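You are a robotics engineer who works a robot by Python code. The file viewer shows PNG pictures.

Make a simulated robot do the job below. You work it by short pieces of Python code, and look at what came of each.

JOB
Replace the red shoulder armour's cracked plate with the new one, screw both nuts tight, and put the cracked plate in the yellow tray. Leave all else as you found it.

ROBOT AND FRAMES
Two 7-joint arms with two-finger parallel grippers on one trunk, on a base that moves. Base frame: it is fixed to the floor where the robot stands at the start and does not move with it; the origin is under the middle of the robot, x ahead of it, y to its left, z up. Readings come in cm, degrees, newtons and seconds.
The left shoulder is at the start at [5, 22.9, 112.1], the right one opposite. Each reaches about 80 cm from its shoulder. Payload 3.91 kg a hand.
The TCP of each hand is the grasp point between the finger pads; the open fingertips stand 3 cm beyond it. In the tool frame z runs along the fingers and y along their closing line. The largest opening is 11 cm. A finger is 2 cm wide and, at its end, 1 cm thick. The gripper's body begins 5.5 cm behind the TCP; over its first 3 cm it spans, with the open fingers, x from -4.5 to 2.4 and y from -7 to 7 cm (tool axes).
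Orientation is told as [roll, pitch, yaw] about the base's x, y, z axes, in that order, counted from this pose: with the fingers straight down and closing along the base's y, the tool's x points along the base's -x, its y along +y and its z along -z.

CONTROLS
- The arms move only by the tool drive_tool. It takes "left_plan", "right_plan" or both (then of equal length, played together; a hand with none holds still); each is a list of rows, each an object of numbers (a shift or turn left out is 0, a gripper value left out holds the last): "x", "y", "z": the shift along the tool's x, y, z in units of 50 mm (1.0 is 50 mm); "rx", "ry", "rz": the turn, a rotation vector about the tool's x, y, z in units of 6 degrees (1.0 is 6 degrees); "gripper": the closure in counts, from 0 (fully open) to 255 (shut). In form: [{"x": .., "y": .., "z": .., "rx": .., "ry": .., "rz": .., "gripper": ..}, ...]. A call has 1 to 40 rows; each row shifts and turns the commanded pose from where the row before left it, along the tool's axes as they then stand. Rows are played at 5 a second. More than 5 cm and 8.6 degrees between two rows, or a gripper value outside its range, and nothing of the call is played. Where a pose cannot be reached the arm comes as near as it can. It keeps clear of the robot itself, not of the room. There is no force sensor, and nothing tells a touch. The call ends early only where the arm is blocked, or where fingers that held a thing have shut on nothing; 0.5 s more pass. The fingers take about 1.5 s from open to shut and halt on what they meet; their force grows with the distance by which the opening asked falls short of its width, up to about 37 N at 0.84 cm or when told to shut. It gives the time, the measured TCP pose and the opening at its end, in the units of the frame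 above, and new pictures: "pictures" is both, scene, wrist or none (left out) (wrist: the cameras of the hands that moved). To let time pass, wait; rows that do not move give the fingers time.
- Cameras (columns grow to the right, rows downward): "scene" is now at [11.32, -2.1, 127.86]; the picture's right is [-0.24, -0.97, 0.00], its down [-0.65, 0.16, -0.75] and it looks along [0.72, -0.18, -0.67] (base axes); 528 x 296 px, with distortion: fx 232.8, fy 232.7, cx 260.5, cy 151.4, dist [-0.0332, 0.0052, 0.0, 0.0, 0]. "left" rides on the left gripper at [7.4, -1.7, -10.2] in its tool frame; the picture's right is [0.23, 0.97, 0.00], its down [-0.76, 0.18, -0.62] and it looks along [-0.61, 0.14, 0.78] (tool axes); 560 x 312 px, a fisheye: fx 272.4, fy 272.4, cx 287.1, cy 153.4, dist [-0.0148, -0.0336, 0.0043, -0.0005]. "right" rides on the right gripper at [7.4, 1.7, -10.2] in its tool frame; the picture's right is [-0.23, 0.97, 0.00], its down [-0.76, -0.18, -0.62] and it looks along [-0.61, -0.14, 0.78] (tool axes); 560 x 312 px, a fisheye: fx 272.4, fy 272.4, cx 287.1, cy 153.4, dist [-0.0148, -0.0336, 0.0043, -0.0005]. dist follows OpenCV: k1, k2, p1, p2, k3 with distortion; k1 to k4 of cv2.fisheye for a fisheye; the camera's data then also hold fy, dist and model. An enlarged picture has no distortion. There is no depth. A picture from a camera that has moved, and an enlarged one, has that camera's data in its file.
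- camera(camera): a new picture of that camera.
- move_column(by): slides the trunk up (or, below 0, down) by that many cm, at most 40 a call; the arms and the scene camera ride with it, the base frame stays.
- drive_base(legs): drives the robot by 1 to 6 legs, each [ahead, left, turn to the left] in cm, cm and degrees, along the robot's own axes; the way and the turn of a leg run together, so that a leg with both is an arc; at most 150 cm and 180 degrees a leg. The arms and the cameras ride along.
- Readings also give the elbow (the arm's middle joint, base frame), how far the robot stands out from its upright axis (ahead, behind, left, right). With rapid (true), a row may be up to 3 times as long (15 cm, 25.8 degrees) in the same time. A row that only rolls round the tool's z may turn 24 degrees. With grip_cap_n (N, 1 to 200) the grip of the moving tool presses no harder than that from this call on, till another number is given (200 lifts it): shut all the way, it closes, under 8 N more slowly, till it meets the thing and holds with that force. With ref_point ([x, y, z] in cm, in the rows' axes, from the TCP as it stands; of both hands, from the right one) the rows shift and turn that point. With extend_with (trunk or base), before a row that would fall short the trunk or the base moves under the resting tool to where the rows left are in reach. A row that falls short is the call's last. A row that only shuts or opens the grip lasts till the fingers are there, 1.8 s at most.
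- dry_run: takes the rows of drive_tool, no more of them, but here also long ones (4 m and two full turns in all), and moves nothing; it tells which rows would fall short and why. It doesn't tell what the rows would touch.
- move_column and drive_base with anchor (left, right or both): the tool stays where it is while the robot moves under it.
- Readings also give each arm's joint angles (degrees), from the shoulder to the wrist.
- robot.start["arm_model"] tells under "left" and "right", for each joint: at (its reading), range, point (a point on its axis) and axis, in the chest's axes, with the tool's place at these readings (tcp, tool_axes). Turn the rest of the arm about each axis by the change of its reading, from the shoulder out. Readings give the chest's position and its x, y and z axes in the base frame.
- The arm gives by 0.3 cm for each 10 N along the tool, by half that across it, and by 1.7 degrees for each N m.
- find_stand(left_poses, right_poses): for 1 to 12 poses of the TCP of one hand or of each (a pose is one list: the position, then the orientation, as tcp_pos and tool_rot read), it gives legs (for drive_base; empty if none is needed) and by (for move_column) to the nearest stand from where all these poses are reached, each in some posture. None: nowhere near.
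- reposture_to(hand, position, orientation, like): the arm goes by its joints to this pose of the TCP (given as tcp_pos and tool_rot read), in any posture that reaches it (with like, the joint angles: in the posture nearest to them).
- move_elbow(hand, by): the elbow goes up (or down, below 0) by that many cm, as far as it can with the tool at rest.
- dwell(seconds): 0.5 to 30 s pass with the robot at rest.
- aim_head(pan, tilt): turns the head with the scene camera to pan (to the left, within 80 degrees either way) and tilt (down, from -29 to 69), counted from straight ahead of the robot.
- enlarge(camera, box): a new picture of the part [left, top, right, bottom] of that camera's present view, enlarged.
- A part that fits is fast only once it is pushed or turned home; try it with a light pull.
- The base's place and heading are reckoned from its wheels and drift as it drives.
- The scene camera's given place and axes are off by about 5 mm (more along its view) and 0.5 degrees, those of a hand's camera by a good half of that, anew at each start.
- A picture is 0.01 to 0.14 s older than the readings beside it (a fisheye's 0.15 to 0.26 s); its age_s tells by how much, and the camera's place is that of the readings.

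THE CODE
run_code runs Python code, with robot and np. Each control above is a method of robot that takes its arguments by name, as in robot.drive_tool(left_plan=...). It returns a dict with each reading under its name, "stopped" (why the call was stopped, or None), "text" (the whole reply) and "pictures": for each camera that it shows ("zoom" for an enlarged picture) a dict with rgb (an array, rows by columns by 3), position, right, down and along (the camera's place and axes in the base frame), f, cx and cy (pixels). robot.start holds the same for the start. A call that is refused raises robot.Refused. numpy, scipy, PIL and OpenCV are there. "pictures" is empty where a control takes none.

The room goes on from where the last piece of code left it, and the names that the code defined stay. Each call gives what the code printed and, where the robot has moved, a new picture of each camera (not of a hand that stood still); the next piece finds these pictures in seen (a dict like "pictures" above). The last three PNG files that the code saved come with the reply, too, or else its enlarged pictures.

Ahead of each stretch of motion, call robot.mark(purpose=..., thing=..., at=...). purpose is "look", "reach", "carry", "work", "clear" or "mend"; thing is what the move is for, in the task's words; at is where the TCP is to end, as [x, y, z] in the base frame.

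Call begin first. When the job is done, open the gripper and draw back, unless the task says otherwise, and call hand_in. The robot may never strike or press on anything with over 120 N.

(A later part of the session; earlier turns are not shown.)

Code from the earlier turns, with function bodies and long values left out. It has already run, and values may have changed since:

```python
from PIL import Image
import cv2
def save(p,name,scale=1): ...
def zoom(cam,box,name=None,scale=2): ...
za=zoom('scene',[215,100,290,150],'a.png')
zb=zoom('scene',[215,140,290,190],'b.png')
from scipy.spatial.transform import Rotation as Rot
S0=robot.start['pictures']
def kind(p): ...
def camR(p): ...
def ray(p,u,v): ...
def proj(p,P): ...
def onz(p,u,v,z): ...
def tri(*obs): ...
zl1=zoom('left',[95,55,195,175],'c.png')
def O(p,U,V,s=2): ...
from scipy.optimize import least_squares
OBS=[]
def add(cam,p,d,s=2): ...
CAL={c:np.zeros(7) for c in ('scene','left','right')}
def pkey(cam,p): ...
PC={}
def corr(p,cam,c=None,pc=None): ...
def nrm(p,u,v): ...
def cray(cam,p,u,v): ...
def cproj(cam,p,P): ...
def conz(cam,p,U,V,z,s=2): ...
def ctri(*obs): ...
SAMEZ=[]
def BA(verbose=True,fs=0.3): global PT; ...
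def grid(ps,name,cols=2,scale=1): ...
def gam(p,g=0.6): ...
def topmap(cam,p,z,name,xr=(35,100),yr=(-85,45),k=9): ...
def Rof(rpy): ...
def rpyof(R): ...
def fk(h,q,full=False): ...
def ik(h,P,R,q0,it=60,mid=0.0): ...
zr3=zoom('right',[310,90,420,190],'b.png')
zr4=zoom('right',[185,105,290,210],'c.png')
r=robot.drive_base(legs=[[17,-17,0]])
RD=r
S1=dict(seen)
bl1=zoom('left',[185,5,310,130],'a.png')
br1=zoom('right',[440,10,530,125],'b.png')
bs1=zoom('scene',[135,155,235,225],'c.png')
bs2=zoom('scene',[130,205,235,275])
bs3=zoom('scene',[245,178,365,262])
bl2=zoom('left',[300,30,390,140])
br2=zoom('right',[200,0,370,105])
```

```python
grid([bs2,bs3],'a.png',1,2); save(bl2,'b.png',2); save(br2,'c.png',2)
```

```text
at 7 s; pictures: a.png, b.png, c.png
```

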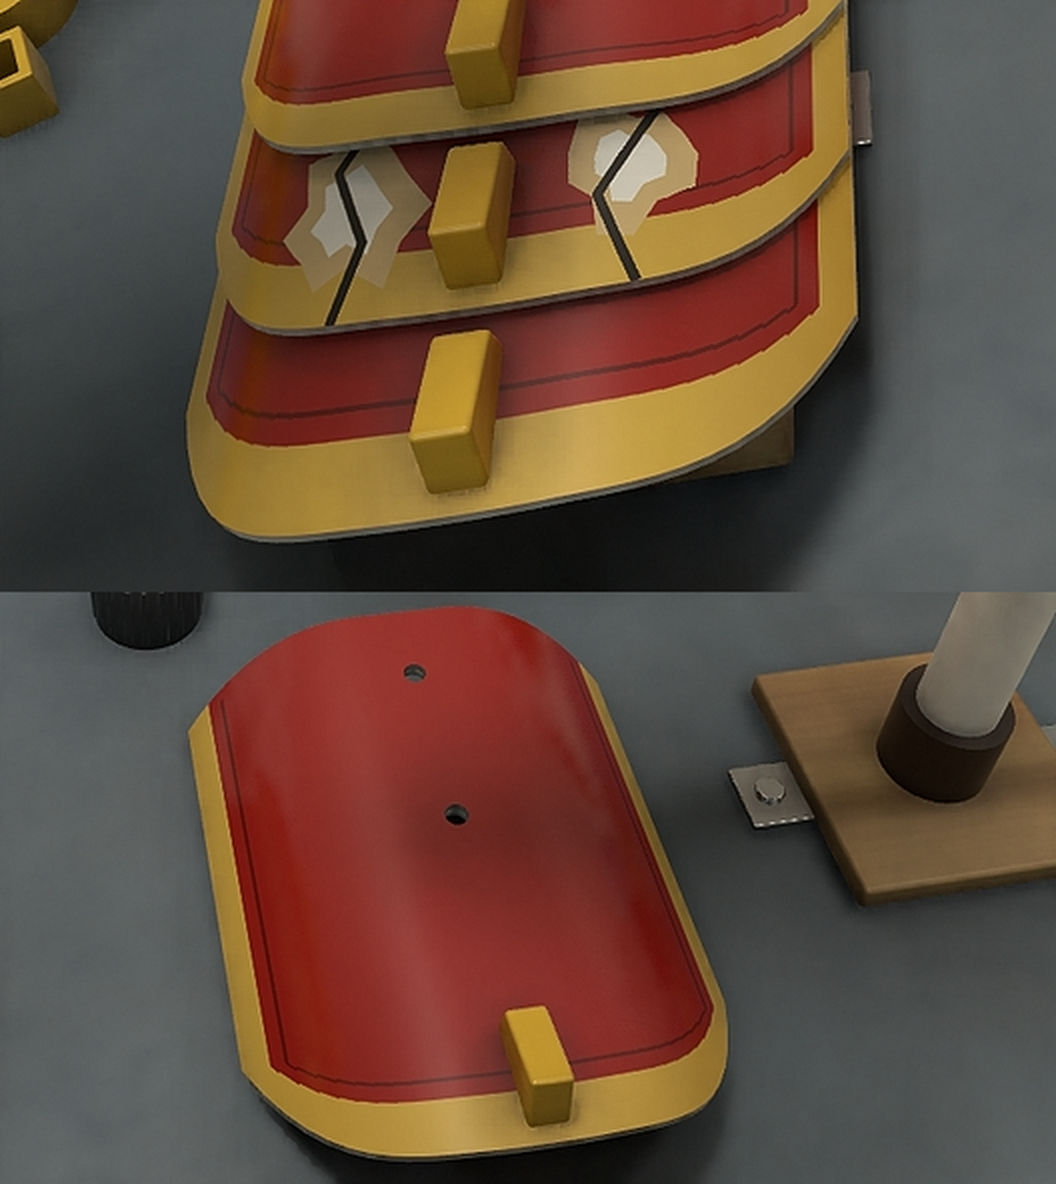

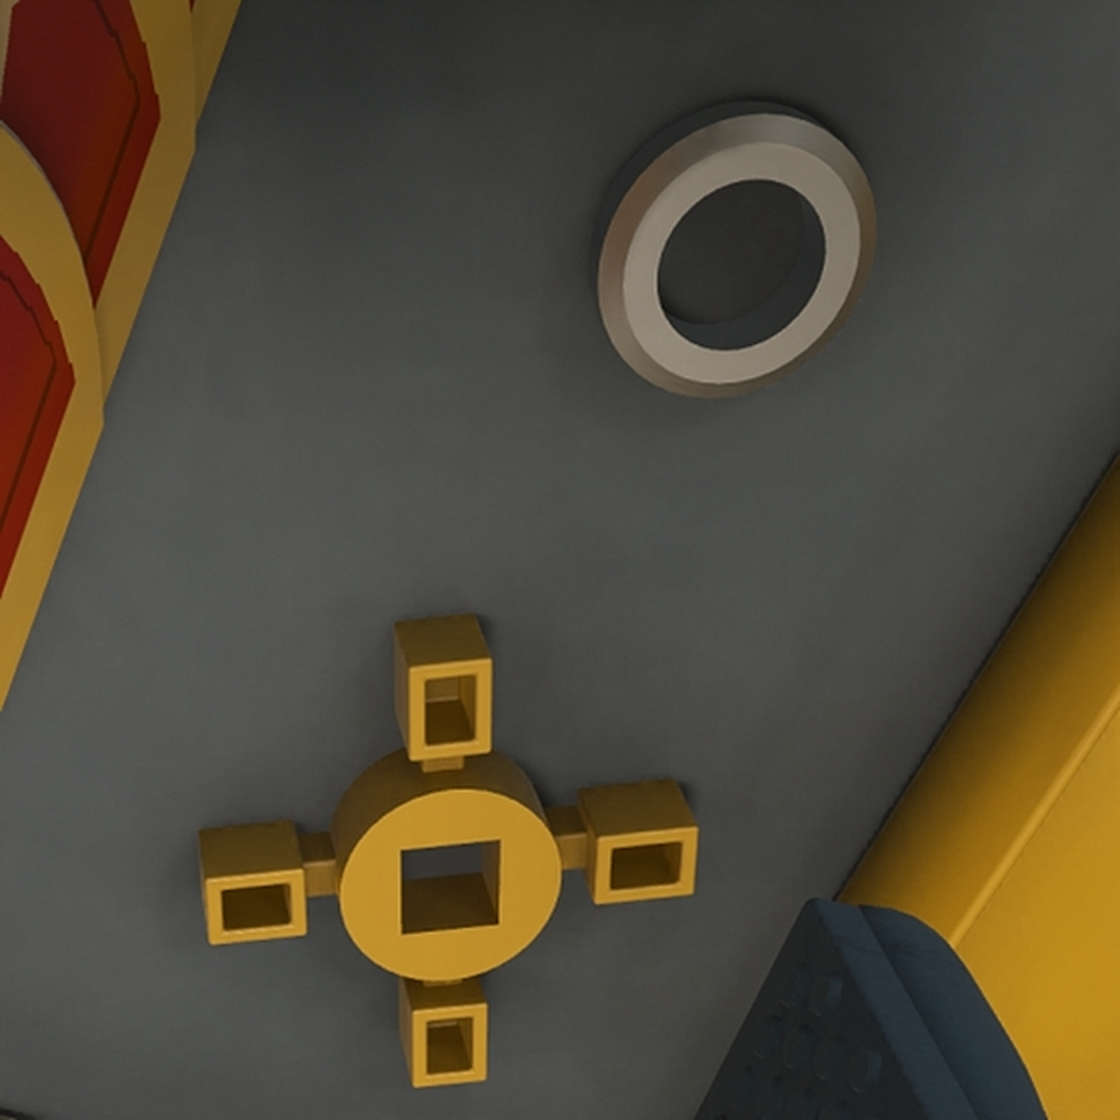

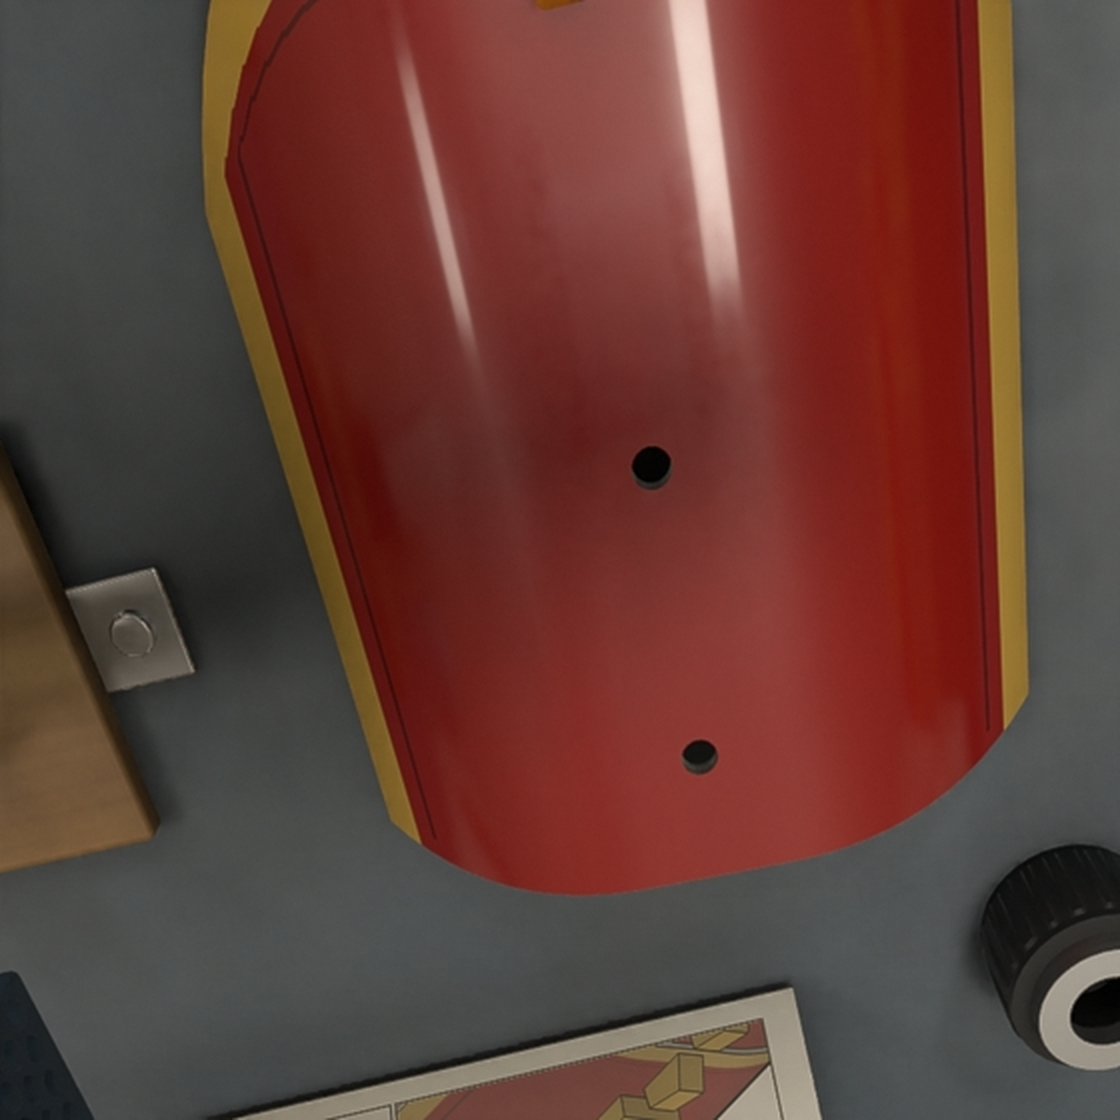

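```python
add('left',bl1,{'crackR':(518,38),'crackL':(864,133),'crackL2':(878,299),'p2redFR':(244,69),'p3redFR':(210,323),'p3redFL':(984,578),'p2redFL':(1055,361),'p3redBL':(832,1024),'p3BL':(872,997),'barFR':(496,501),'barFL':(673,556),'barBR':(394,1036),'barBL':(546,1075),'nutA':(543,691),'nutB':(478,995),'l3tfr':(589,314),'l3tfl':(669,338),'l3tbr':(560,461),'l3tbl':(637,485),'l2tbl':(704,195),'l2tbr':(623,166)})
add('right',br1,{'crackR':(484,220),'crackRe':(466,86),'p1redFR':(131,203),'p2redFR':(107,414),'p3redFR':(85,599),'p3redBR':(19,957),'barFR':(492,568),'barFL':(652,533),'barBR':(322,991),'l3tfr':(657,362),'l3tfl':(724,347),'l3tbr':(562,511),'l3tbl':(623,494),'l2tfl':(833,32),'l2tfr':(755,60),'sqBL':(888,678),'sqBR':(803,718),'sqFR':(804,666),'sqFL':(893,621),'xL_tf':(1081,534),'xF_tl':(900,504),'baseFR':(82,126),'barFRb':(444,558)})
add('scene',bs1,{'barFL':(406,373),'barFR':(530,358),'barBR':(560,60),'barFRb':(540,387),'l3tfl':(419,472),'l3tfr':(475,466),'l3tbl':(438,399),'l3tbr':(490,394),'p3redFR':(787,430),'p3redBR':(783,147),'nutA':(464,255),'nutB':(488,89)})
add('scene',bs2,{'crackR':(599,193),'crackRe':(636,278),'crackL':(361,242),'crackL2':(341,175),'l2tfl':(429,232),'l2tfr':(487,226),'l2tbl':(449,148),'l2tbr':(503,143),'l1tfl':(411,438),'l1tfr':(472,430),'l1tbl':(432,337),'p1redFR':(819,306),'p2redFR':(812,153),'baseFR':(793,463)})
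add('scene',bs3,{k:(u,v-592) for k,(u,v) in {'nh1':(456,814),'nh2':(414,673),'nBL':(188,734),'nredBL':(208,706),'nFL':(241,1070),'nredFL':(271,1066),'nredFR':(713,1009),'nredBR':(579,659),'ntfl':(533,1082),'ntfr':(572,1078),'ntbl':(506,1010),'brk1':(755,827),'brk2':(728,771)}.items()})
add('left',bl2,{'sqFR':(401,850),'sqFL':(501,839),'sqBL':(499,925),'sqBR':(401,935),'ring':(742,266),'xF_tl':(492,658),'xF_tr':(408,667),'xF_bl':(477,614),'xL_bf':(679,779),'xL_tf':(698,826),'xR_tf':(205,879),'xR_tb':(209,945),'p2redFL':(75,382)})
add('right',br2,{'nh1':(651,468),'nh2':(700,756),'nBL':(1029,694),'nredBL':(1004,732),'nredBR':(421,844),'nredFR':(225,174),'brk1':(156,568),'brk2':(195,672)})
add('scene',za,{'barFL':(409,392),'barFR':(537,383),'barBL':(371,152),'l3tfl':(462,459),'l3tfr':(516,455),'p3redFL':(187,559),'p3redBL':(172,318),'p3BL':(146,356),'p3redBR':(697,266)})
FOBS=[o for o in OBS if o[0][0]=='f' and o[1]!='scene']; OBS=[o for o in OBS if o[0][0]!='f']
def nominal(cam):
    s=-1 if cam=='left' else 1; a=np.radians(13.05); b=np.radians(38.58)
    return np.array([7.4,1.71*s,-10.2]),np.array([[-s*np.sin(a),np.cos(a),0],[-np.cos(b)*np.cos(a),-s*np.cos(b)*np.sin(a),-np.sin(b)],[-np.sin(b)*np.cos(a),-s*np.sin(b)*np.sin(a),np.cos(b)]]).T
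OLD={pkey(c,p) for c,p in S0.items()}|{pkey('right',zr3)}
def rv(x): return Rot.from_rotvec(np.radians(x)).as_matrix()
def BA(verbose=True,fs=0.15):
    global PT,OFF0
    from collections import Counter
    cnt=Counter(o[0] for o in OBS); names=[n for n in cnt if cnt[n]>1]
    ob=[o for o in OBS if o[0] in names]; keys=list({pkey(o[1],o[2]):0 for o in ob})
    X0=np.array([PT[n] if n in PT else tri(*[o[2:] for o in ob if o[0]==n])[0] for n in names],float)
    cams=list(CAL); xs=np.array([nrm(*o[2:]) for o in ob])
    ci=np.array([cams.index(o[1]) for o in ob]); ki=np.array([keys.index(pkey(o[1],o[2])) for o in ob]); ni=np.array([names.index(o[0]) for o in ob])
    R0=np.array([camR(o[2]) for o in ob]); P0=np.array([o[2]['position'] for o in ob],float)
    sig=np.array([[.5,.5,1,.4,.4,.4,fs],[.25,.25,.4,.25,.25,.25,fs],[.25,.25,.4,.25,.25,.25,fs]])
    nk=len(keys); old=np.array([k in OLD for k in keys])[:,None]; KP=np.array([k[1:4] for k in keys])
    fx=[nrm(*o[2:]) for o in FOBS]; fP=[np.array([0.98 if o[0][3]=='n' else -0.98,5.55 if o[0][2]=='+' else -5.55,3]) for o in FOBS]; NOM={c:nominal(c) for c in ('left','right')}
    def res(x,full=False):
        C=x[:21].reshape(3,7); Q=x[21:21+6*nk].reshape(-1,6); X=x[21+6*nk:-6].reshape(-1,3); off=x[-3:]; fg=x[-6:-3]
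        RC=rv(C[:,3:6]); R=rv(Q[:,3:])[ki]@R0@RC[ci]
        o=P0+np.einsum('nij,nj->ni',R0,C[ci,:3])+Q[ki,:3]
        c=np.einsum('nji,nj->ni',R,X[ni]-o); dist=np.linalg.norm(c,axis=1,keepdims=True)
        d=np.c_[xs/(1+C[ci,6:7]/100),np.ones(len(xs))]; d/=np.linalg.norm(d,axis=1,keepdims=True)
        e=(c-d*dist)
        if full: return np.linalg.norm(e,axis=1)
        a=np.radians(off[2]); Qm=np.c_[off[0]-a*KP[:,1],off[1]+a*KP[:,0],np.zeros((nk,3)),np.full(nk,off[2])]*old
        r=[(e/0.03).ravel(),(C/sig).ravel(),((Q-Qm)/[.1,.1,.1,.12,.12,.12]).ravel(),off/2,fg/[.05,.05,.05]]
        for ob_,xx,P in zip(FOBS,fx,fP):
            i=cams.index(ob_[1]); t,Rn=NOM[ob_[1]]; cc=(Rn@RC[i]).T@(P+np.sign(P)*fg-t-Rn@C[i,:3]); dd=np.r_[xx/(1+C[i,6]/100),1]
            r.append((cc-dd/np.linalg.norm(dd)*np.linalg.norm(cc))/0.02)
        for g in SAMEZ:
            z=np.array([X[names.index(n),2]-dz for n,dz in g]); r.append((z-z.mean())/0.06)
        return np.concatenate(r)
    x0=np.r_[np.concatenate([CAL[c] for c in cams]),np.concatenate([PC.get(k,np.zeros(6)) for k in keys]),X0.ravel(),np.zeros(6)]
    s=least_squares(res,x0,max_nfev=10); s=least_squares(res,s.x,loss='soft_l1',f_scale=2.0,max_nfev=15)
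    x=s.x; sd=np.sqrt(np.diag(np.linalg.pinv(s.jac.T@s.jac))); OFF0=x[-3:]
    for i,c in enumerate(cams): CAL[c]=x[7*i:7*i+7]; print(c,CAL[c].round(2),'sd',sd[7*i:7*i+7].round(2))
    for i,k in enumerate(keys): PC[k]=x[21+6*i:27+6*i]; print(k[0],np.array(k[1:4]),PC[k].round(2))
    PT.update(dict(zip(names,x[21+6*nk:-6].reshape(-1,3)))); e=res(x,True); SD=sd[21+6*nk:-6].reshape(-1,3)
    if verbose:
        for i,n in enumerate(names):
            if verbose is True or n in verbose: print(n,PT[n].round(2),'sd',SD[i].round(2),e[ni==i].round(2))
    print('rms',np.sqrt((e**2).mean()).round(3),'off',x[-6:].round(2))
BA()
```

```text
scene [-0.75 -0.1   1.4  -0.03 -0.21  0.11  0.05] sd [0.12 0.13 0.17 0.16 0.13 0.12 0.14]
left [ 0.13  0.11 -0.37 -0.14  0.24  0.21 -0.01] sd [0.04 0.05 0.13 0.15 0.12 0.08 0.14]
right [-0.08  0.26  0.2   0.13  0.07 -0.24 -0.02] sd [0.04 0.05 0.12 0.15 0.12 0.08 0.14]
scene [ 11.32  -2.1  127.86] [ 0.28 -0.18 -0.01 -0.04  0.05 -0.09]
left [ 32.51   9.84 121.04] [ 0.34 -0.24 -0.03 -0.03 -0.   -0.18]
right [ 30.97 -27.16 114.  ] [ 0.18 -0.32 -0.04 -0.18 -0.09 -0.09]
right [ 31.92 -14.63 114.17] [ 0.17 -0.22  0.01  0.25  0.1  -0.35]
left [ 49.94  -7.7  121.09] [-0.04 -0.12 -0.01  0.08  0.   -0.07]
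right [ 49.12 -32.51 114.17] [ 0.04  0.1   0.07 -0.01  0.03  0.15]
scene [ 28.67 -19.7  127.77] [-0.    0.01  0.01  0.06 -0.05 -0.08]
l1tfl [49.38 -8.67 89.72] sd [0.11 0.1  0.18] [0.01 0.01 0.01 0.01 0.02]
l1tfr [49.25 -9.76 89.74] sd [0.11 0.1  0.18] [0.02 0.01 0.03 0.02 0.06]
l1bfl [48.99 -8.61 88.04] sd [0.11 0.1  0.18] [0.02 0.05 0.04 0.04]
l1tbl [51.66 -8.85 89.21] sd [0.11 0.1  0.18] [0.02 0.03 0.02 0.03 0.01]
l2tfl [53.32 -9.03 90.35] sd [0.11 0.1  0.18] [0.02 0.01 0.01 0.04 0.03]
l2tfr [ 53.22 -10.13  90.33] sd [0.11 0.1  0.18] [0.02 0.04 0.04 0.08 0.05]
baseFL [52.48 -4.08 80.05] sd [0.12 0.11 0.21] [0.05 0.03 0.02]
crackR [ 54.52 -12.11  88.56] sd [0.11 0.09 0.18] [0.03 0.04 0.01 0.02 0.01 0.01]
crackRe [ 52.43 -12.79  88.31] sd [0.11 0.09 0.18] [0.03 0.01 0.01 0.01 0.01]
nh1 [ 56.08 -33.34  84.29] sd [0.12 0.1  0.2 ] [0.03 0.02 0.02 0.   0.01 0.04]
nh2 [ 61.59 -33.92  84.33] sd [0.13 0.11 0.2 ] [0.05 0.03 0.01 0.02 0.04]
ntfl [ 46.88 -31.81  86.02] sd [0.11 0.1  0.19] [0.02 0.02 0.04 0.01]
ntfr [ 46.75 -32.85  86.01] sd [0.11 0.1  0.19] [0.   0.02 0.04 0.03]
ntbl [ 49.17 -32.03  85.45] sd [0.11 0.1  0.19] [0.02 0.03 0.02 0.02 0.03]
nBL [ 64.05 -26.67  80.31] sd [0.14 0.1  0.22] [0.   0.02 0.03 0.01 0.03 0.03]
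nFL [ 51.71 -25.34  80.31] sd [0.12 0.09 0.21] [0.03 0.05 0.01 0.05 0.04]
nredFL [ 51.19 -26.06  81.27] sd [0.12 0.09 0.21] [0.01 0.02 0.01 0.02 0.  ]
nredBL [ 64.34 -27.49  81.26] sd [0.14 0.1  0.21] [0.02 0.03 0.02 0.02 0.02 0.01]
nredFR [ 49.66 -39.5   80.9 ] sd [0.12 0.12 0.22] [0.07 0.07 0.02]
brk1 [ 55.56 -44.15  80.28] sd [0.13 0.14 0.22] [0.01 0.03 0.03 0.04 0.01]
brk2 [ 57.84 -44.37  80.28] sd [0.14 0.14 0.22] [0.03 0.03 0.03 0.02 0.01]
sqBL [70.85  7.45 82.  ] sd [0.17 0.15 0.22] [0.02 0.   0.02 0.  ]
sqBR [71.46  5.7  82.  ] sd [0.17 0.14 0.22] [0.03 0.02 0.02 0.03]
sqFR [69.74  5.07 81.97] sd [0.16 0.14 0.22] [0.01 0.01 0.01 0.02]
sqFL [69.11  6.84 81.96] sd [0.16 0.14 0.22] [0.02 0.03 0.02 0.01]
ring [58.55  7.15 81.32] sd [0.14 0.14 0.22] [0.02 0.02 0.01]
xF_tl [65.68  5.39 81.98] sd [0.15 0.14 0.21] [0.03 0.01 0.   0.02]
xF_tr [66.19  4.02 81.94] sd [0.16 0.13 0.22] [0.04 0.03 0.04]
xF_bl [65.67  5.42 80.07] sd [0.16 0.14 0.22] [0.01 0.02 0.02]
xL_bf [68.   10.39 80.08] sd [0.17 0.16 0.22] [0.04 0.01 0.04]
xL_tf [68.04 10.39 81.96] sd [0.16 0.15 0.22] [0.04 0.   0.01 0.04]
xR_tf [71.17  1.66 81.93] sd [0.17 0.13 0.22] [0.02 0.02 0.01]
xR_tb [72.58  2.15 81.89] sd [0.18 0.13 0.22] [0.01 0.02 0.  ]
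baseFR [ 51.42 -14.86  80.17] sd [0.12 0.09 0.21] [0.03 0.04 0.06 0.04 0.04]
p1redFR [ 52.66 -16.27  84.94] sd [0.11 0.09 0.19] [0.02 0.02 0.03 0.01]
p2redFR [ 56.29 -16.6   85.6 ] sd [0.12 0.09 0.19] [0.02 0.11 0.02 0.03 0.06]
p3redFR [ 59.96 -16.96  86.15] sd [0.12 0.09 0.19] [0.01 0.03 0.01 0.03 0.04]
crackL [54.58 -7.11 88.53] sd [0.12 0.1  0.19] [0.01 0.05 0.02 0.05]
crackL2 [56.75 -6.43 88.05] sd [0.12 0.1  0.19] [0.02 0.05 0.02 0.03]
p3redFL [61.14 -3.58 86.26] sd [0.13 0.11 0.2 ] [0. 0.]
p2redFL [ 49.73  -7.72 121.44] sd [0.11 0.11 0.04] [0. 0.]
p3redBL [70.76 -4.4  86.11] sd [0.17 0.12 0.21] [0.02 0.02]
p3BL [70.42 -3.62 85.3 ] sd [0.17 0.12 0.22] [0.01 0.01]
barFR [ 60.31 -11.62  90.36] sd [0.12 0.09 0.18] [0.02 0.01 0.01 0.02]
barFL [60.55 -8.85 90.41] sd [0.12 0.1  0.18] [0.02 0.02 0.01 0.04]
barBR [ 70.19 -12.5   90.39] sd [0.15 0.1  0.19] [0.02 0.04 0.01]
barBL [70.46 -9.74 90.36] sd [0.16 0.1  0.2 ] [0.02 0.02]
nutA [ 62.53 -10.45  91.81] sd [0.13 0.1  0.2 ] [0.01 0.01]
nutB [ 68.22 -10.94  91.65] sd [0.16 0.1  0.21] [0.02 0.02]
l3tfr [ 57.2  -10.5   90.95] sd [0.11 0.1  0.18] [0.05 0.03 0.05 0.  ]
l3tfl [57.33 -9.37 90.93] sd [0.11 0.1  0.18] [0.03 0.04 0.   0.04]
l3tbr [ 59.53 -10.71  90.38] sd [0.12 0.1  0.18] [0.01 0.04 0.03]
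l3tbl [59.66 -9.56 90.3 ] sd [0.12 0.1  0.18] [0.03 0.02 0.04]
l2tbl [55.64 -9.21 89.81] sd [0.12 0.1  0.2 ] [0.01 0.01]
l2tbr [ 55.53 -10.35  89.75] sd [0.12 0.1  0.2 ] [0.02 0.02]
p3redBR [ 69.6  -17.84  86.21] sd [0.16 0.1  0.21] [0.1  0.03 0.05]
barFRb [ 60.33 -11.6   89.2 ] sd [0.13 0.1  0.19] [0.02 0.02]
nredBR [ 62.62 -40.7   81.81] sd [0.16 0.14 0.26] [0.01 0.01]
rms 0.029 off [-0.01  0.01  0.01  0.27 -0.15 -0.18]
at 7 s; pictures: none, as the robot has not moved
```

```python
OBS=[o for o in OBS if not (o[0]=='p2redFL')]; PT.pop('p2redFL')
print(conz('left',bl1,543,691,91.76),conz('left',bl1,478,995,91.76))
ZT=80.07
def tcp_from_cam(cam,o,R):
    t,Rn=nominal(cam); c=CAL[cam]; Rt=R@(Rn@rv(c[3:6])).T; return o-Rt@(t+Rn@c[:3]),Rt
def cam_from_tcp(cam,P,Rt):
    t,Rn=nominal(cam); c=CAL[cam]; return P+Rt@(t+Rn@c[:3]),Rt@Rn@rv(c[3:6])
CH=[]
def fkw(h,r):
    Rc=np.array(r['chest axes']).T; P,R=fk(h,r[h+'_joint angles']); c=np.array(r['chest position'],float)
    if CH: c[:2]=np.mean(CH,0)[:2]
    return c+Rc@P,Rc@R
for h in ('left','right'):
    P,R=tcp_from_cam(h,*corr(S1[h],h)[:2]); print(h,P.round(2),rpyof(R).round(2)); P,R=fkw(h,RD); print(P.round(2),rpyof(R).round(2))
CMD={'left':np.array([57.4,-6.08,110.88,0,0.05,-0.25]),'right':np.array([56.33,-34.65,104.04,0,0.1,-5.25])}
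GR={'left':0,'right':0}
def cnt(gap): return float(np.clip(255*(1-gap/11.),0,255))
def rows_from(h,poses,grips=None,start=None):
    c=CMD[h] if start is None else start; out=[]
    for i,p in enumerate(poses):
        R=Rof(c[3:]); d=R.T@(p[:3]-c[:3])/5; w=np.degrees(Rot.from_matrix(R.T@Rof(p[3:])).as_rotvec())/6
        row={k:float(v) for k,v in zip(('x','y','z','rx','ry','rz'),np.r_[d,w]) if abs(v)>1e-7}
        if grips is not None and grips[i] is not None: row['gripper']=float(grips[i])
        out.append(row or {'x':0.0}); c=p
    return out
def path(h,wps,v=3.5,w=7.5,n=None,blend=2.0,start=None):
    """poses along rounded polyline, eased in and out"""
    W=np.array([CMD[h] if start is None else start]+[list(x) for x in wps],float)
    seg=np.maximum(np.linalg.norm(np.diff(W[:,:3],axis=0),axis=1)/v,np.linalg.norm(np.diff(W[:,3:],axis=0),axis=1)/w)+1e-6
    T=np.r_[0,np.cumsum(seg)]; tot=T[-1]+blend; m=max(int(np.ceil(tot)),n or 1)
    f=lambda t:np.array([np.interp(t,T,W[:,k]) for k in range(6)]).T
    return [f(np.linspace(t-blend,t,41)).mean(0) for t in np.linspace(0,tot,m+1)[1:]]
def show(r):
    for h in ('left','right'):
        print(h,'cmd',CMD[h].round(2),'read',r[h+'_tcp_pos'],r[h+'_tool_rot'],'gap',r[h+'_finger_gap'],'q',r[h+'_joint angles'])
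    print('t',r['time_s'],'chest',r['chest position'],'stopped',r['stopped'])
LOG=[]
def play(L=None,R=None,gl=None,gr=None,dry=True,quiet=False,**kw):
    global last
    P={h:list(p) for h,p in (('left',L),('right',R)) if p is not None}; G={'left':gl,'right':gr}; n=max(len(p) for p in P.values())
    for h in P:
        m=len(P[h]); P[h]+=[P[h][-1]]*(n-m); g=G[h]
        G[h]=[None]*n if g is None else (list(np.linspace(GR[h],g,m+1)[1:])+[g]*(n-m) if np.isscalar(g) else list(g)+[None]*(n-len(g)))
    for a in range(0,n,40):
        plans={h+'_plan':rows_from(h,P[h][a:a+40],G[h][a:a+40]) for h in P}
        if dry:
            d=robot.dry_run(**plans)
            if 'would fall short' in d['text']: print(d['text']); raise RuntimeError('dry run: short')
        last=robot.drive_tool(**plans,**kw); CH.append(last['chest position']); LOG.append(last['text'])
        for h in P:
            CMD[h]=np.array(P[h][a:a+40][-1],float); gg=[x for x in G[h][a:a+40] if x is not None]
            if gg: GR[h]=gg[-1]
        if last['stopped']: print(last['text']); raise RuntimeError('stopped: '+str(last['stopped']))
    if not quiet: show(last)
    return last
def grip(h,g,**kw):
    global last
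    last=robot.drive_tool(**{h+'_plan':[{'gripper':float(g)}]},**kw); GR[h]=g; print('grip',h,'gap',last[h+'_finger_gap'],last[h+'_tcp_pos'],last[h+'_tool_rot'],last['stopped']); return last
NA=np.array([62.6,-10.44]); NB=np.array([68.15,-10.93])
p=path('left',[[*NA,101,0,0,-50],[*NA,98,0,0,-50]])
test=p+[np.array([*NA,93.6,0,0,-50.])]+[np.array([*NA,93.6,0,0,-50.+20*k]) for k in range(1,17)]
print(robot.dry_run(left_plan=rows_from('left',test))['text'])
robot.mark(purpose='reach',thing='front nut',at=[*NA,93.65])
play(L=p,gl=cnt(4.0))
```

```text
[ 62.55 -10.45  91.76] [ 68.17 -10.94  91.76]
left [ 57.31  -6.12 110.88] [ 0.01 -0.   -0.15]
[ 57.37  -6.09 110.9 ] [ 0.01  0.03 -0.17]
right [ 56.32 -34.78 104.01] [ 0.03  0.27 -5.19]
[ 56.24 -34.7  104.08] [-0.03  0.19 -5.23]
every row is in reach
left cmd [ 62.6  -10.44  98.     0.     0.   -50.  ] read [62.59, -10.48, 98.05] [0.1, 0.1, -50.1] gap 3.98 q [95.9, 26.5, -88.5, 96.9, -84.3, 93.6, -159.1]
right cmd [ 5.6330e+01 -3.4650e+01  1.0404e+02  0.0000e+00  1.0000e-01 -5.2500e+00] read [56.36, -34.57, 104.09] [-0.1, 0.2, -5.3] gap 11.01 q [112.3, 46.5, -95.1, 114.6, -71.3, 93.9, -107.0]
t 9.7 chest [17.36, -17.55, 111.94] stopped None
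at 10 s; pictures: scene, left
```

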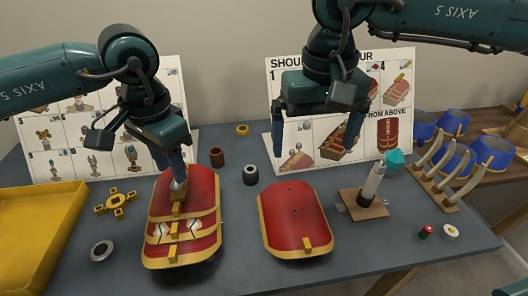

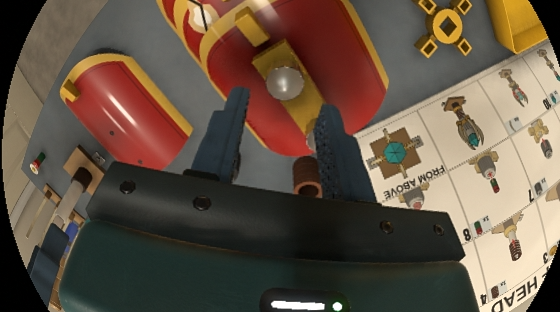

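```python
np.set_printoptions(suppress=True,linewidth=160)
def tproj(cam,p,Pt):
    """tool-frame points into a picture of that hand's camera"""
    o,R=cam_from_tcp(cam,np.zeros(3),np.eye(3)); c=(np.atleast_2d(Pt)-o)@R
    return proj(p,c@camR(p).T+np.array(p['position']))
def tray_(cam,p,U,V,s=2):
    o,R=cam_from_tcp(cam,np.zeros(3),np.eye(3)); d=R@np.r_[nrm(*O(p,U,V,s)),1]; return o,d/np.linalg.norm(d)
def tonz(cam,p,U,V,z,s=2):
    o,d=tray_(cam,p,U,V,s); return (o+d*(z-o[2])/d[2]).round(3)
def w2t(pose,P): return (np.atleast_2d(P)-pose[:3])@Rof(pose[3:])
def t2w(pose,P): return np.array(P)@Rof(pose[3:]).T+pose[:3]
def circ(c,r,n=24): a=np.linspace(0,2*np.pi,n,endpoint=False); return np.array(c)+np.c_[r*np.cos(a),r*np.sin(a),0*a]
def overlay(p,uvs,name=None,s=2,col=(0,255,0)):
    im=np.array(Image.fromarray(p['rgb']).resize((p['rgb'].shape[1]*s,p['rgb'].shape[0]*s),Image.LANCZOS))
    for u,v in np.vstack(uvs):
        if abs(u)<3000 and abs(v)<3000: cv2.circle(im,(int(round((u+.5)*s-.5)),int(round((v+.5)*s-.5))),s,col,-1)
    if name: save(im,name)
    return im
cl1=zoom('left',[215,0,395,150])
LM=['barFR','barFL','barFRb','l3tfr','l3tfl','l3tbr','l3tbl','p3redFR','p3redFL','p3redBL','p3BL']
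overlay(cl1,[tproj('left',cl1,w2t(CMD['left'],circ([*NA,91.76],1.35))),tproj('left',cl1,w2t(CMD['left'],[PT[n] for n in LM]))],'a.png');
cr0=zoom('right',[485,45,530,130],'b.png')
```

```text
at 10 s; pictures: a.png, b.png
```

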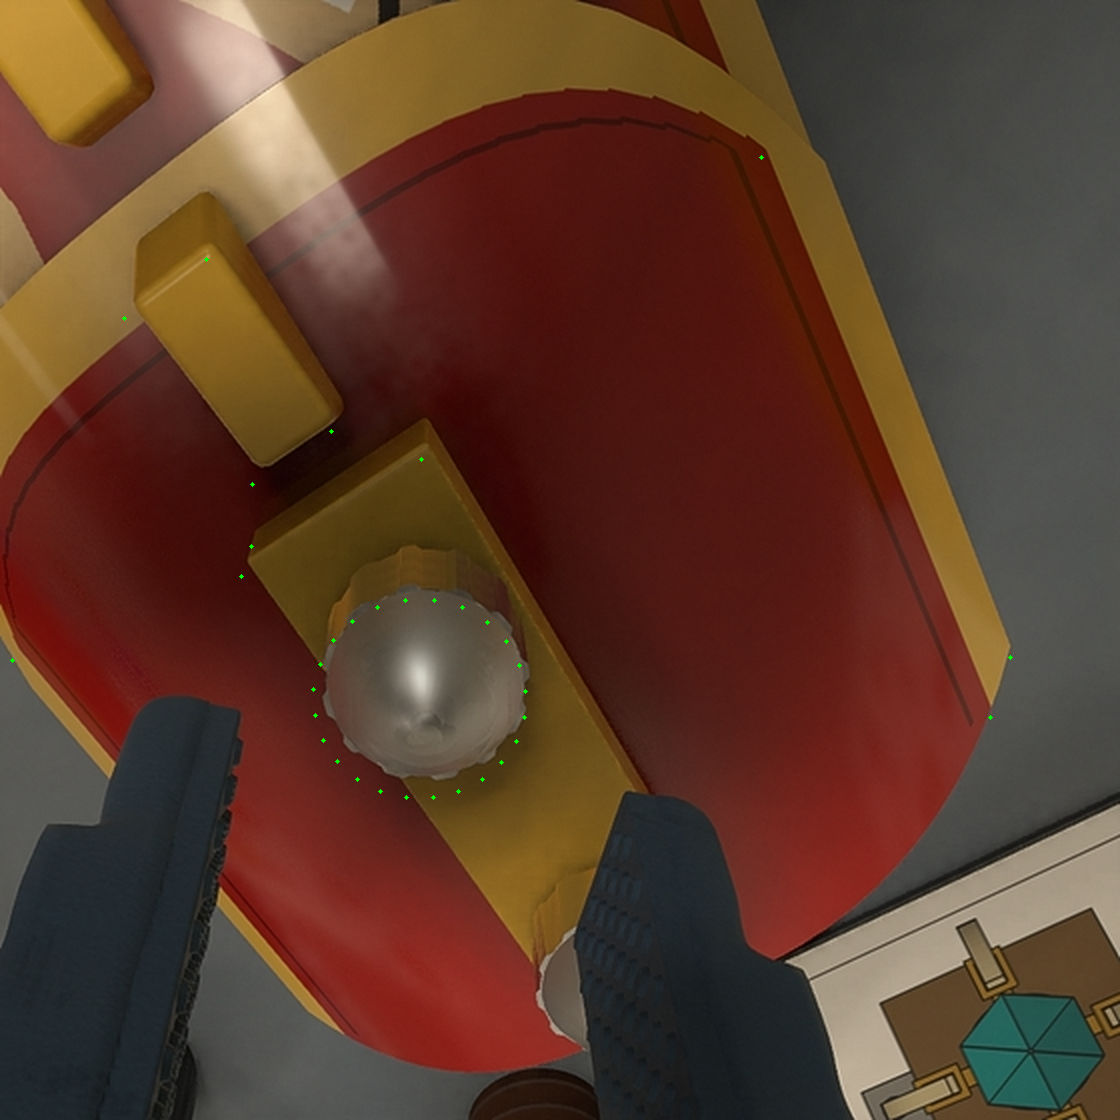

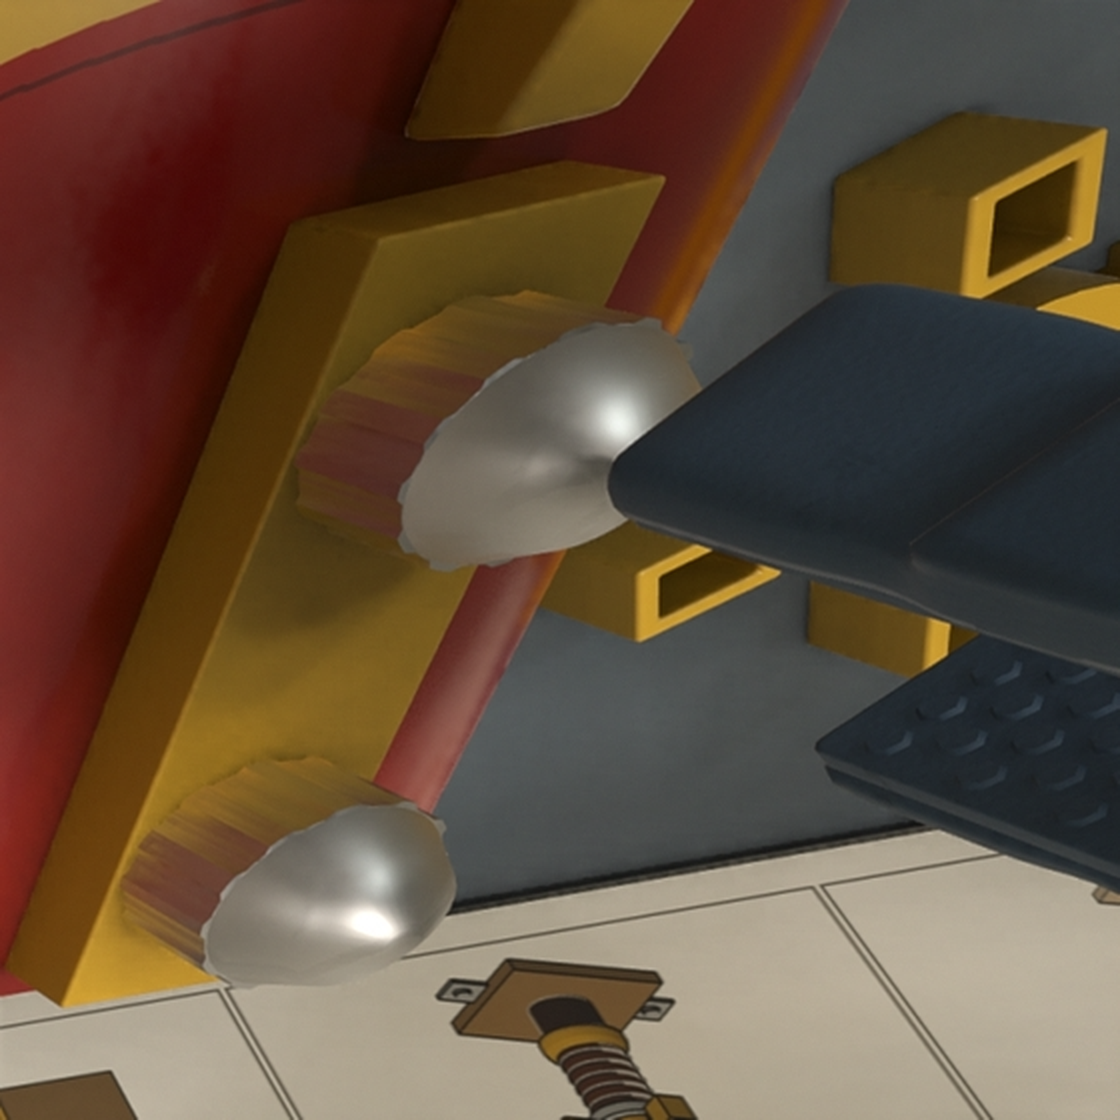

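```python
cl2=zoom('left',[405,0,490,65],'a.png'); cl3=zoom('left',[55,45,200,175],'b.png'); cs1=zoom('scene',[145,150,225,205],'c.png')
```

```text
at 10 s; pictures: a.png, b.png, c.png
```

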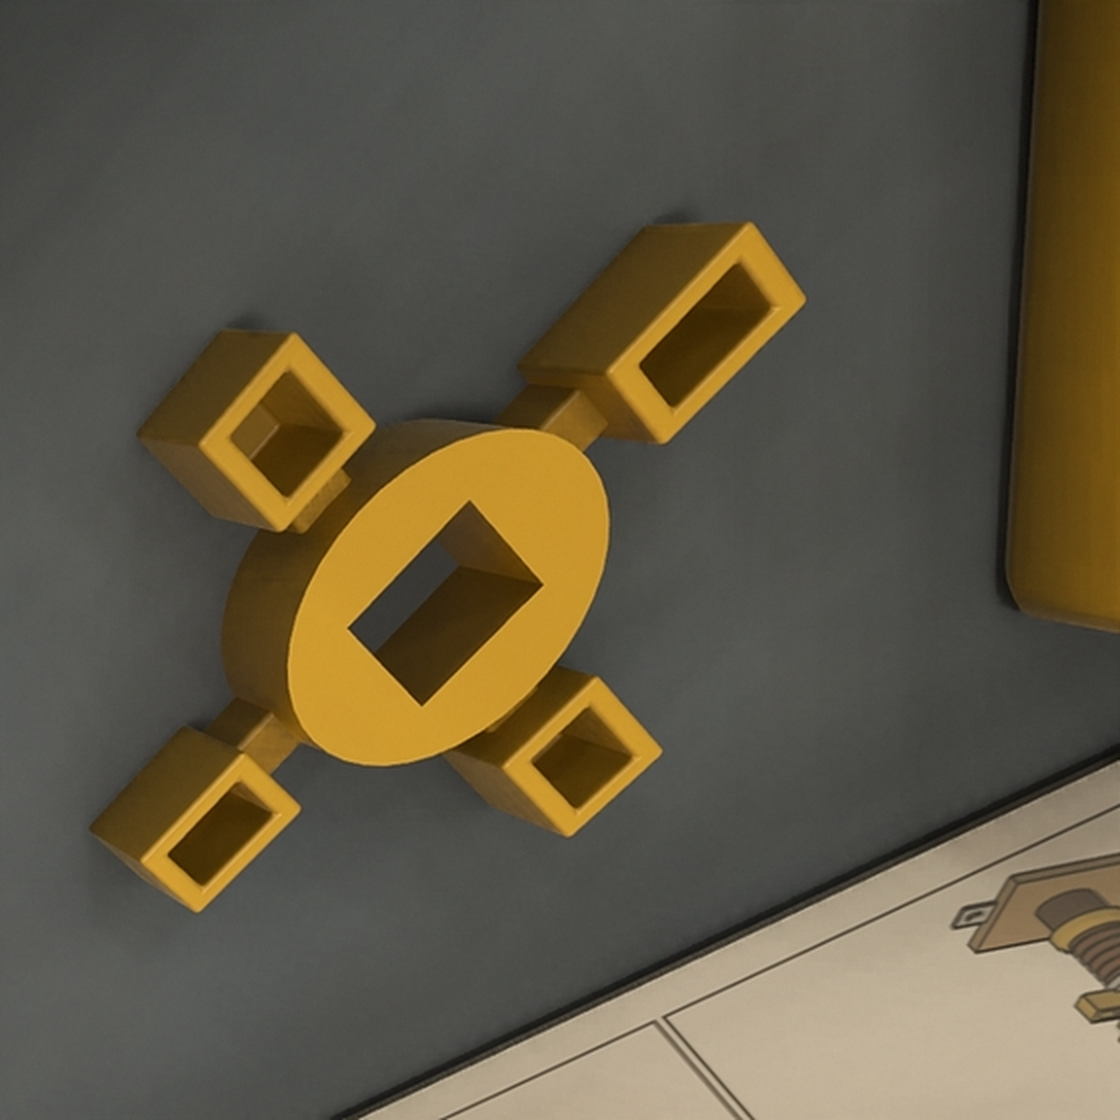

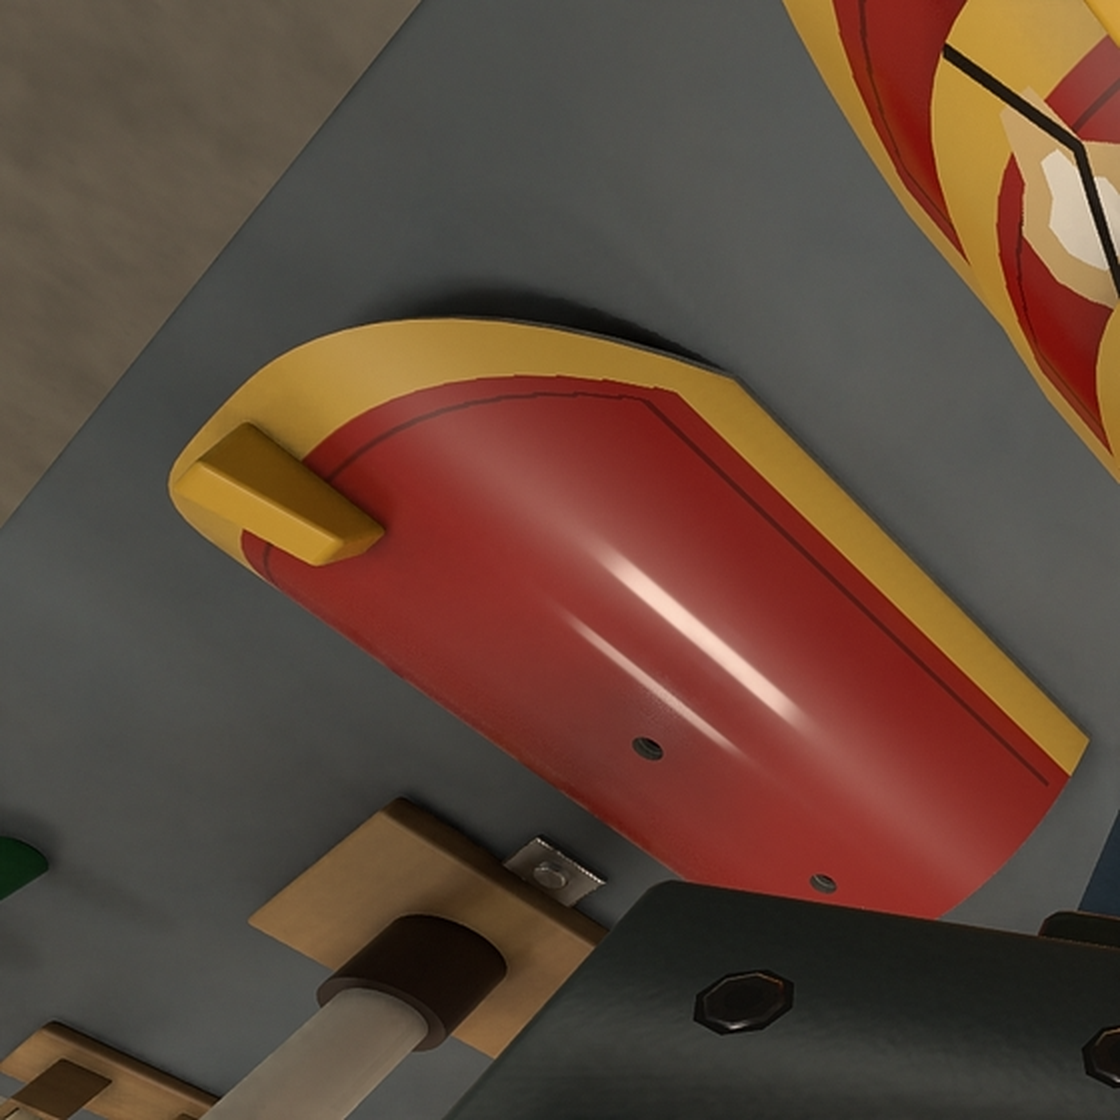

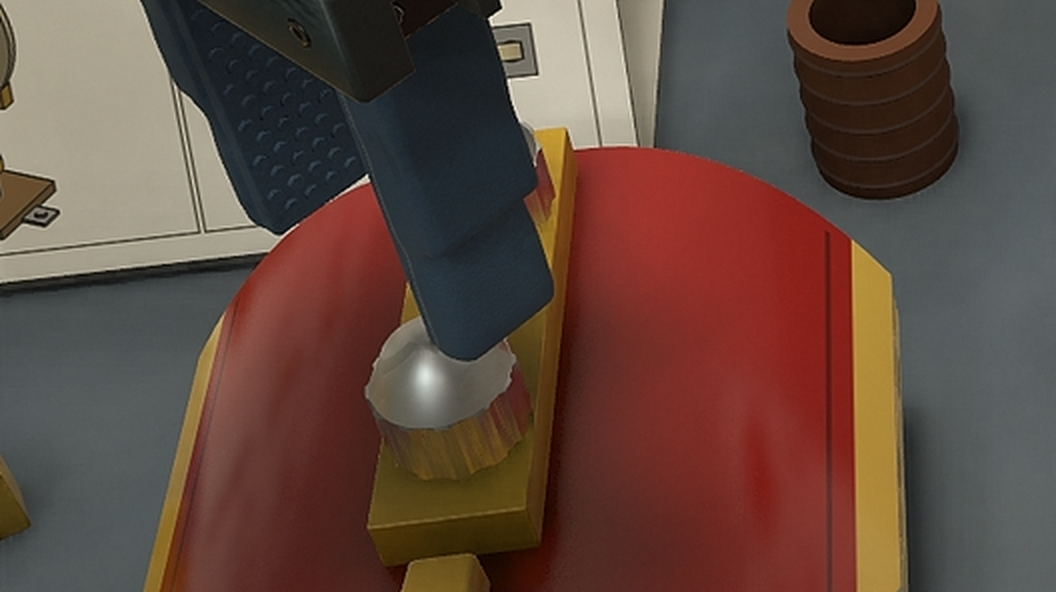

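```python
add('left',cl1,{'barFR':(249,560),'barFL':(424,447),'barFRb':(256,530),'l3tfl':(211,252),'l3tfr':(135,305),'l3tbr':(263,468),'l3tbl':(340,416),'p3redFL':(766,152),'p3redBL':(990,708),'p3BL':(1010,648),'nutA':(426,684)})
add('left',cl2,{'sqFR':(347,628),'sqFL':(470,500),'sqBL':(543,585),'sqBR':(422,707),'xF_tl':(294,332),'xF_tr':(198,441),'xF_bl':(225,328),'xL_bf':(651,225),'xL_tf':(750,222),'xR_tf':(139,858),'xR_tb':(198,912)})
add('left',cl3,{'nh1':(648,748),'nh2':(823,883),'nBL':(1089,740),'nredBL':(1070,777),'nFL':(738,380),'nredFL':(677,391),'brk1':(540,836),'brk2':(607,882),'crackRe':(945,50),'crackR':(1079,147),'ntfl':(200,458),'ntbl':(343,541)})
BA(verbose=['barFR','barFL','barBR','barBL','nutA','nutB','xF_bl','nh1','nh2','ntfl','ntfr','l2tfl','l2tfr','l3tfl','l3tfr'])
P,R=tcp_from_cam('left',*corr(cl1,'left')[:2]); print(P.round(2),rpyof(R).round(2)); P,R=fkw('left',last); print(P.round(2),rpyof(R).round(2))
```

```text
scene [-0.79 -0.02  1.37 -0.01 -0.18  0.06  0.06] sd [0.11 0.13 0.17 0.14 0.13 0.11 0.14]
left [ 0.16  0.13 -0.36 -0.06  0.15  0.18 -0.01] sd [0.03 0.05 0.12 0.12 0.1  0.08 0.13]
right [-0.06  0.24  0.22  0.09  0.01 -0.27  0.02] sd [0.04 0.05 0.12 0.13 0.12 0.08 0.13]
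scene [ 11.32  -2.1  127.86] [ 0.21 -0.19 -0.01 -0.02  0.07 -0.05]
left [ 32.51   9.84 121.04] [ 0.23 -0.21 -0.09  0.05 -0.05 -0.07]
right [ 30.97 -27.16 114.  ] [ 0.09 -0.29 -0.05 -0.22 -0.07 -0.07]
right [ 31.92 -14.63 114.17] [ 0.08 -0.2  -0.03  0.26  0.11 -0.28]
left [ 49.94  -7.7  121.09] [-0.05 -0.06 -0.02  0.1   0.02  0.  ]
right [ 49.12 -32.51 114.17] [ 0.01  0.08  0.08 -0.03  0.02  0.24]
scene [ 28.67 -19.7  127.77] [-0.03  0.02  0.    0.03 -0.07 -0.06]
left [ 56.47  -5.87 108.34] [ 0.08 -0.04  0.15 -0.05  0.09 -0.09]
l2tfl [53.29 -9.   90.22] sd [0.09 0.07 0.15] [0.02 0.   0.01 0.04 0.03]
l2tfr [ 53.19 -10.09  90.2 ] sd [0.09 0.07 0.15] [0.02 0.04 0.04 0.08 0.05]
nh1 [ 56.09 -33.38  84.16] sd [0.1  0.09 0.17] [0.03 0.02 0.02 0.   0.01 0.04 0.02]
nh2 [ 61.64 -33.96  84.17] sd [0.11 0.1  0.17] [0.05 0.02 0.01 0.02 0.03 0.01]
ntfl [ 46.84 -31.82  85.92] sd [0.09 0.09 0.17] [0.01 0.02 0.06 0.01 0.06]
ntfr [ 46.73 -32.89  85.88] sd [0.1  0.09 0.17] [0.   0.02 0.04 0.03]
xF_bl [65.67  5.5  79.87] sd [0.12 0.1  0.19] [0.01 0.02 0.02 0.01]
barFR [ 60.31 -11.58  90.23] sd [0.1  0.07 0.16] [0.03 0.   0.   0.03 0.02]
barFL [60.54 -8.82 90.29] sd [0.1  0.07 0.16] [0.02 0.02 0.01 0.04 0.04]
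barBR [ 70.21 -12.46  90.27] sd [0.12 0.07 0.17] [0.02 0.03 0.01]
barBL [70.5  -9.69 90.21] sd [0.14 0.08 0.18] [0.02 0.02]
nutA [ 62.58 -10.39  91.62] sd [0.1  0.07 0.17] [0.02 0.01 0.02]
nutB [ 68.25 -10.89  91.51] sd [0.13 0.07 0.19] [0.02 0.02]
l3tfr [ 57.19 -10.46  90.82] sd [0.09 0.07 0.15] [0.06 0.04 0.05 0.   0.01]
l3tfl [57.31 -9.35 90.81] sd [0.09 0.07 0.16] [0.05 0.04 0.02 0.03 0.06]
rms 0.03 off [-0.01  0.    0.01  0.17 -0.17 -0.12]
[ 62.6  -10.48  98.28] [ -0.04   0.04 -50.05]
[ 62.68 -10.33  97.94] [  0.09   0.11 -49.99]
at 10 s; pictures: none, as the robot has not moved
```

```python
NA=np.array([62.6,-10.36]); NB=np.array([68.18,-10.86])
play(L=path('left',[[*NA,93.35,0,0,-50]],v=1.5))
dl=zoom('left',[215,40,360,170],'a.png'); dr=zoom('right',[485,45,530,130],'b.png'); ds=zoom('scene',[150,160,215,205],'c.png')
```

```text
left cmd [ 62.6  -10.36  93.35   0.     0.   -50.  ] read [62.57, -10.4, 93.52] [0.0, 0.1, -50.0] gap 4.0 q [91.6, 26.8, -91.0, 97.7, -88.6, 89.5, -158.9]
right cmd [ 56.33 -34.65 104.04   0.     0.1   -5.25] read [56.33, -34.58, 104.11] [-0.1, 0.1, -5.3] gap 11.01 q [112.3, 46.5, -95.1, 114.6, -71.3, 93.9, -107.0]
t 11.2 chest [17.32, -17.56, 111.95] stopped None
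at 11 s; pictures: scene, left, a.png, b.png, c.png
```

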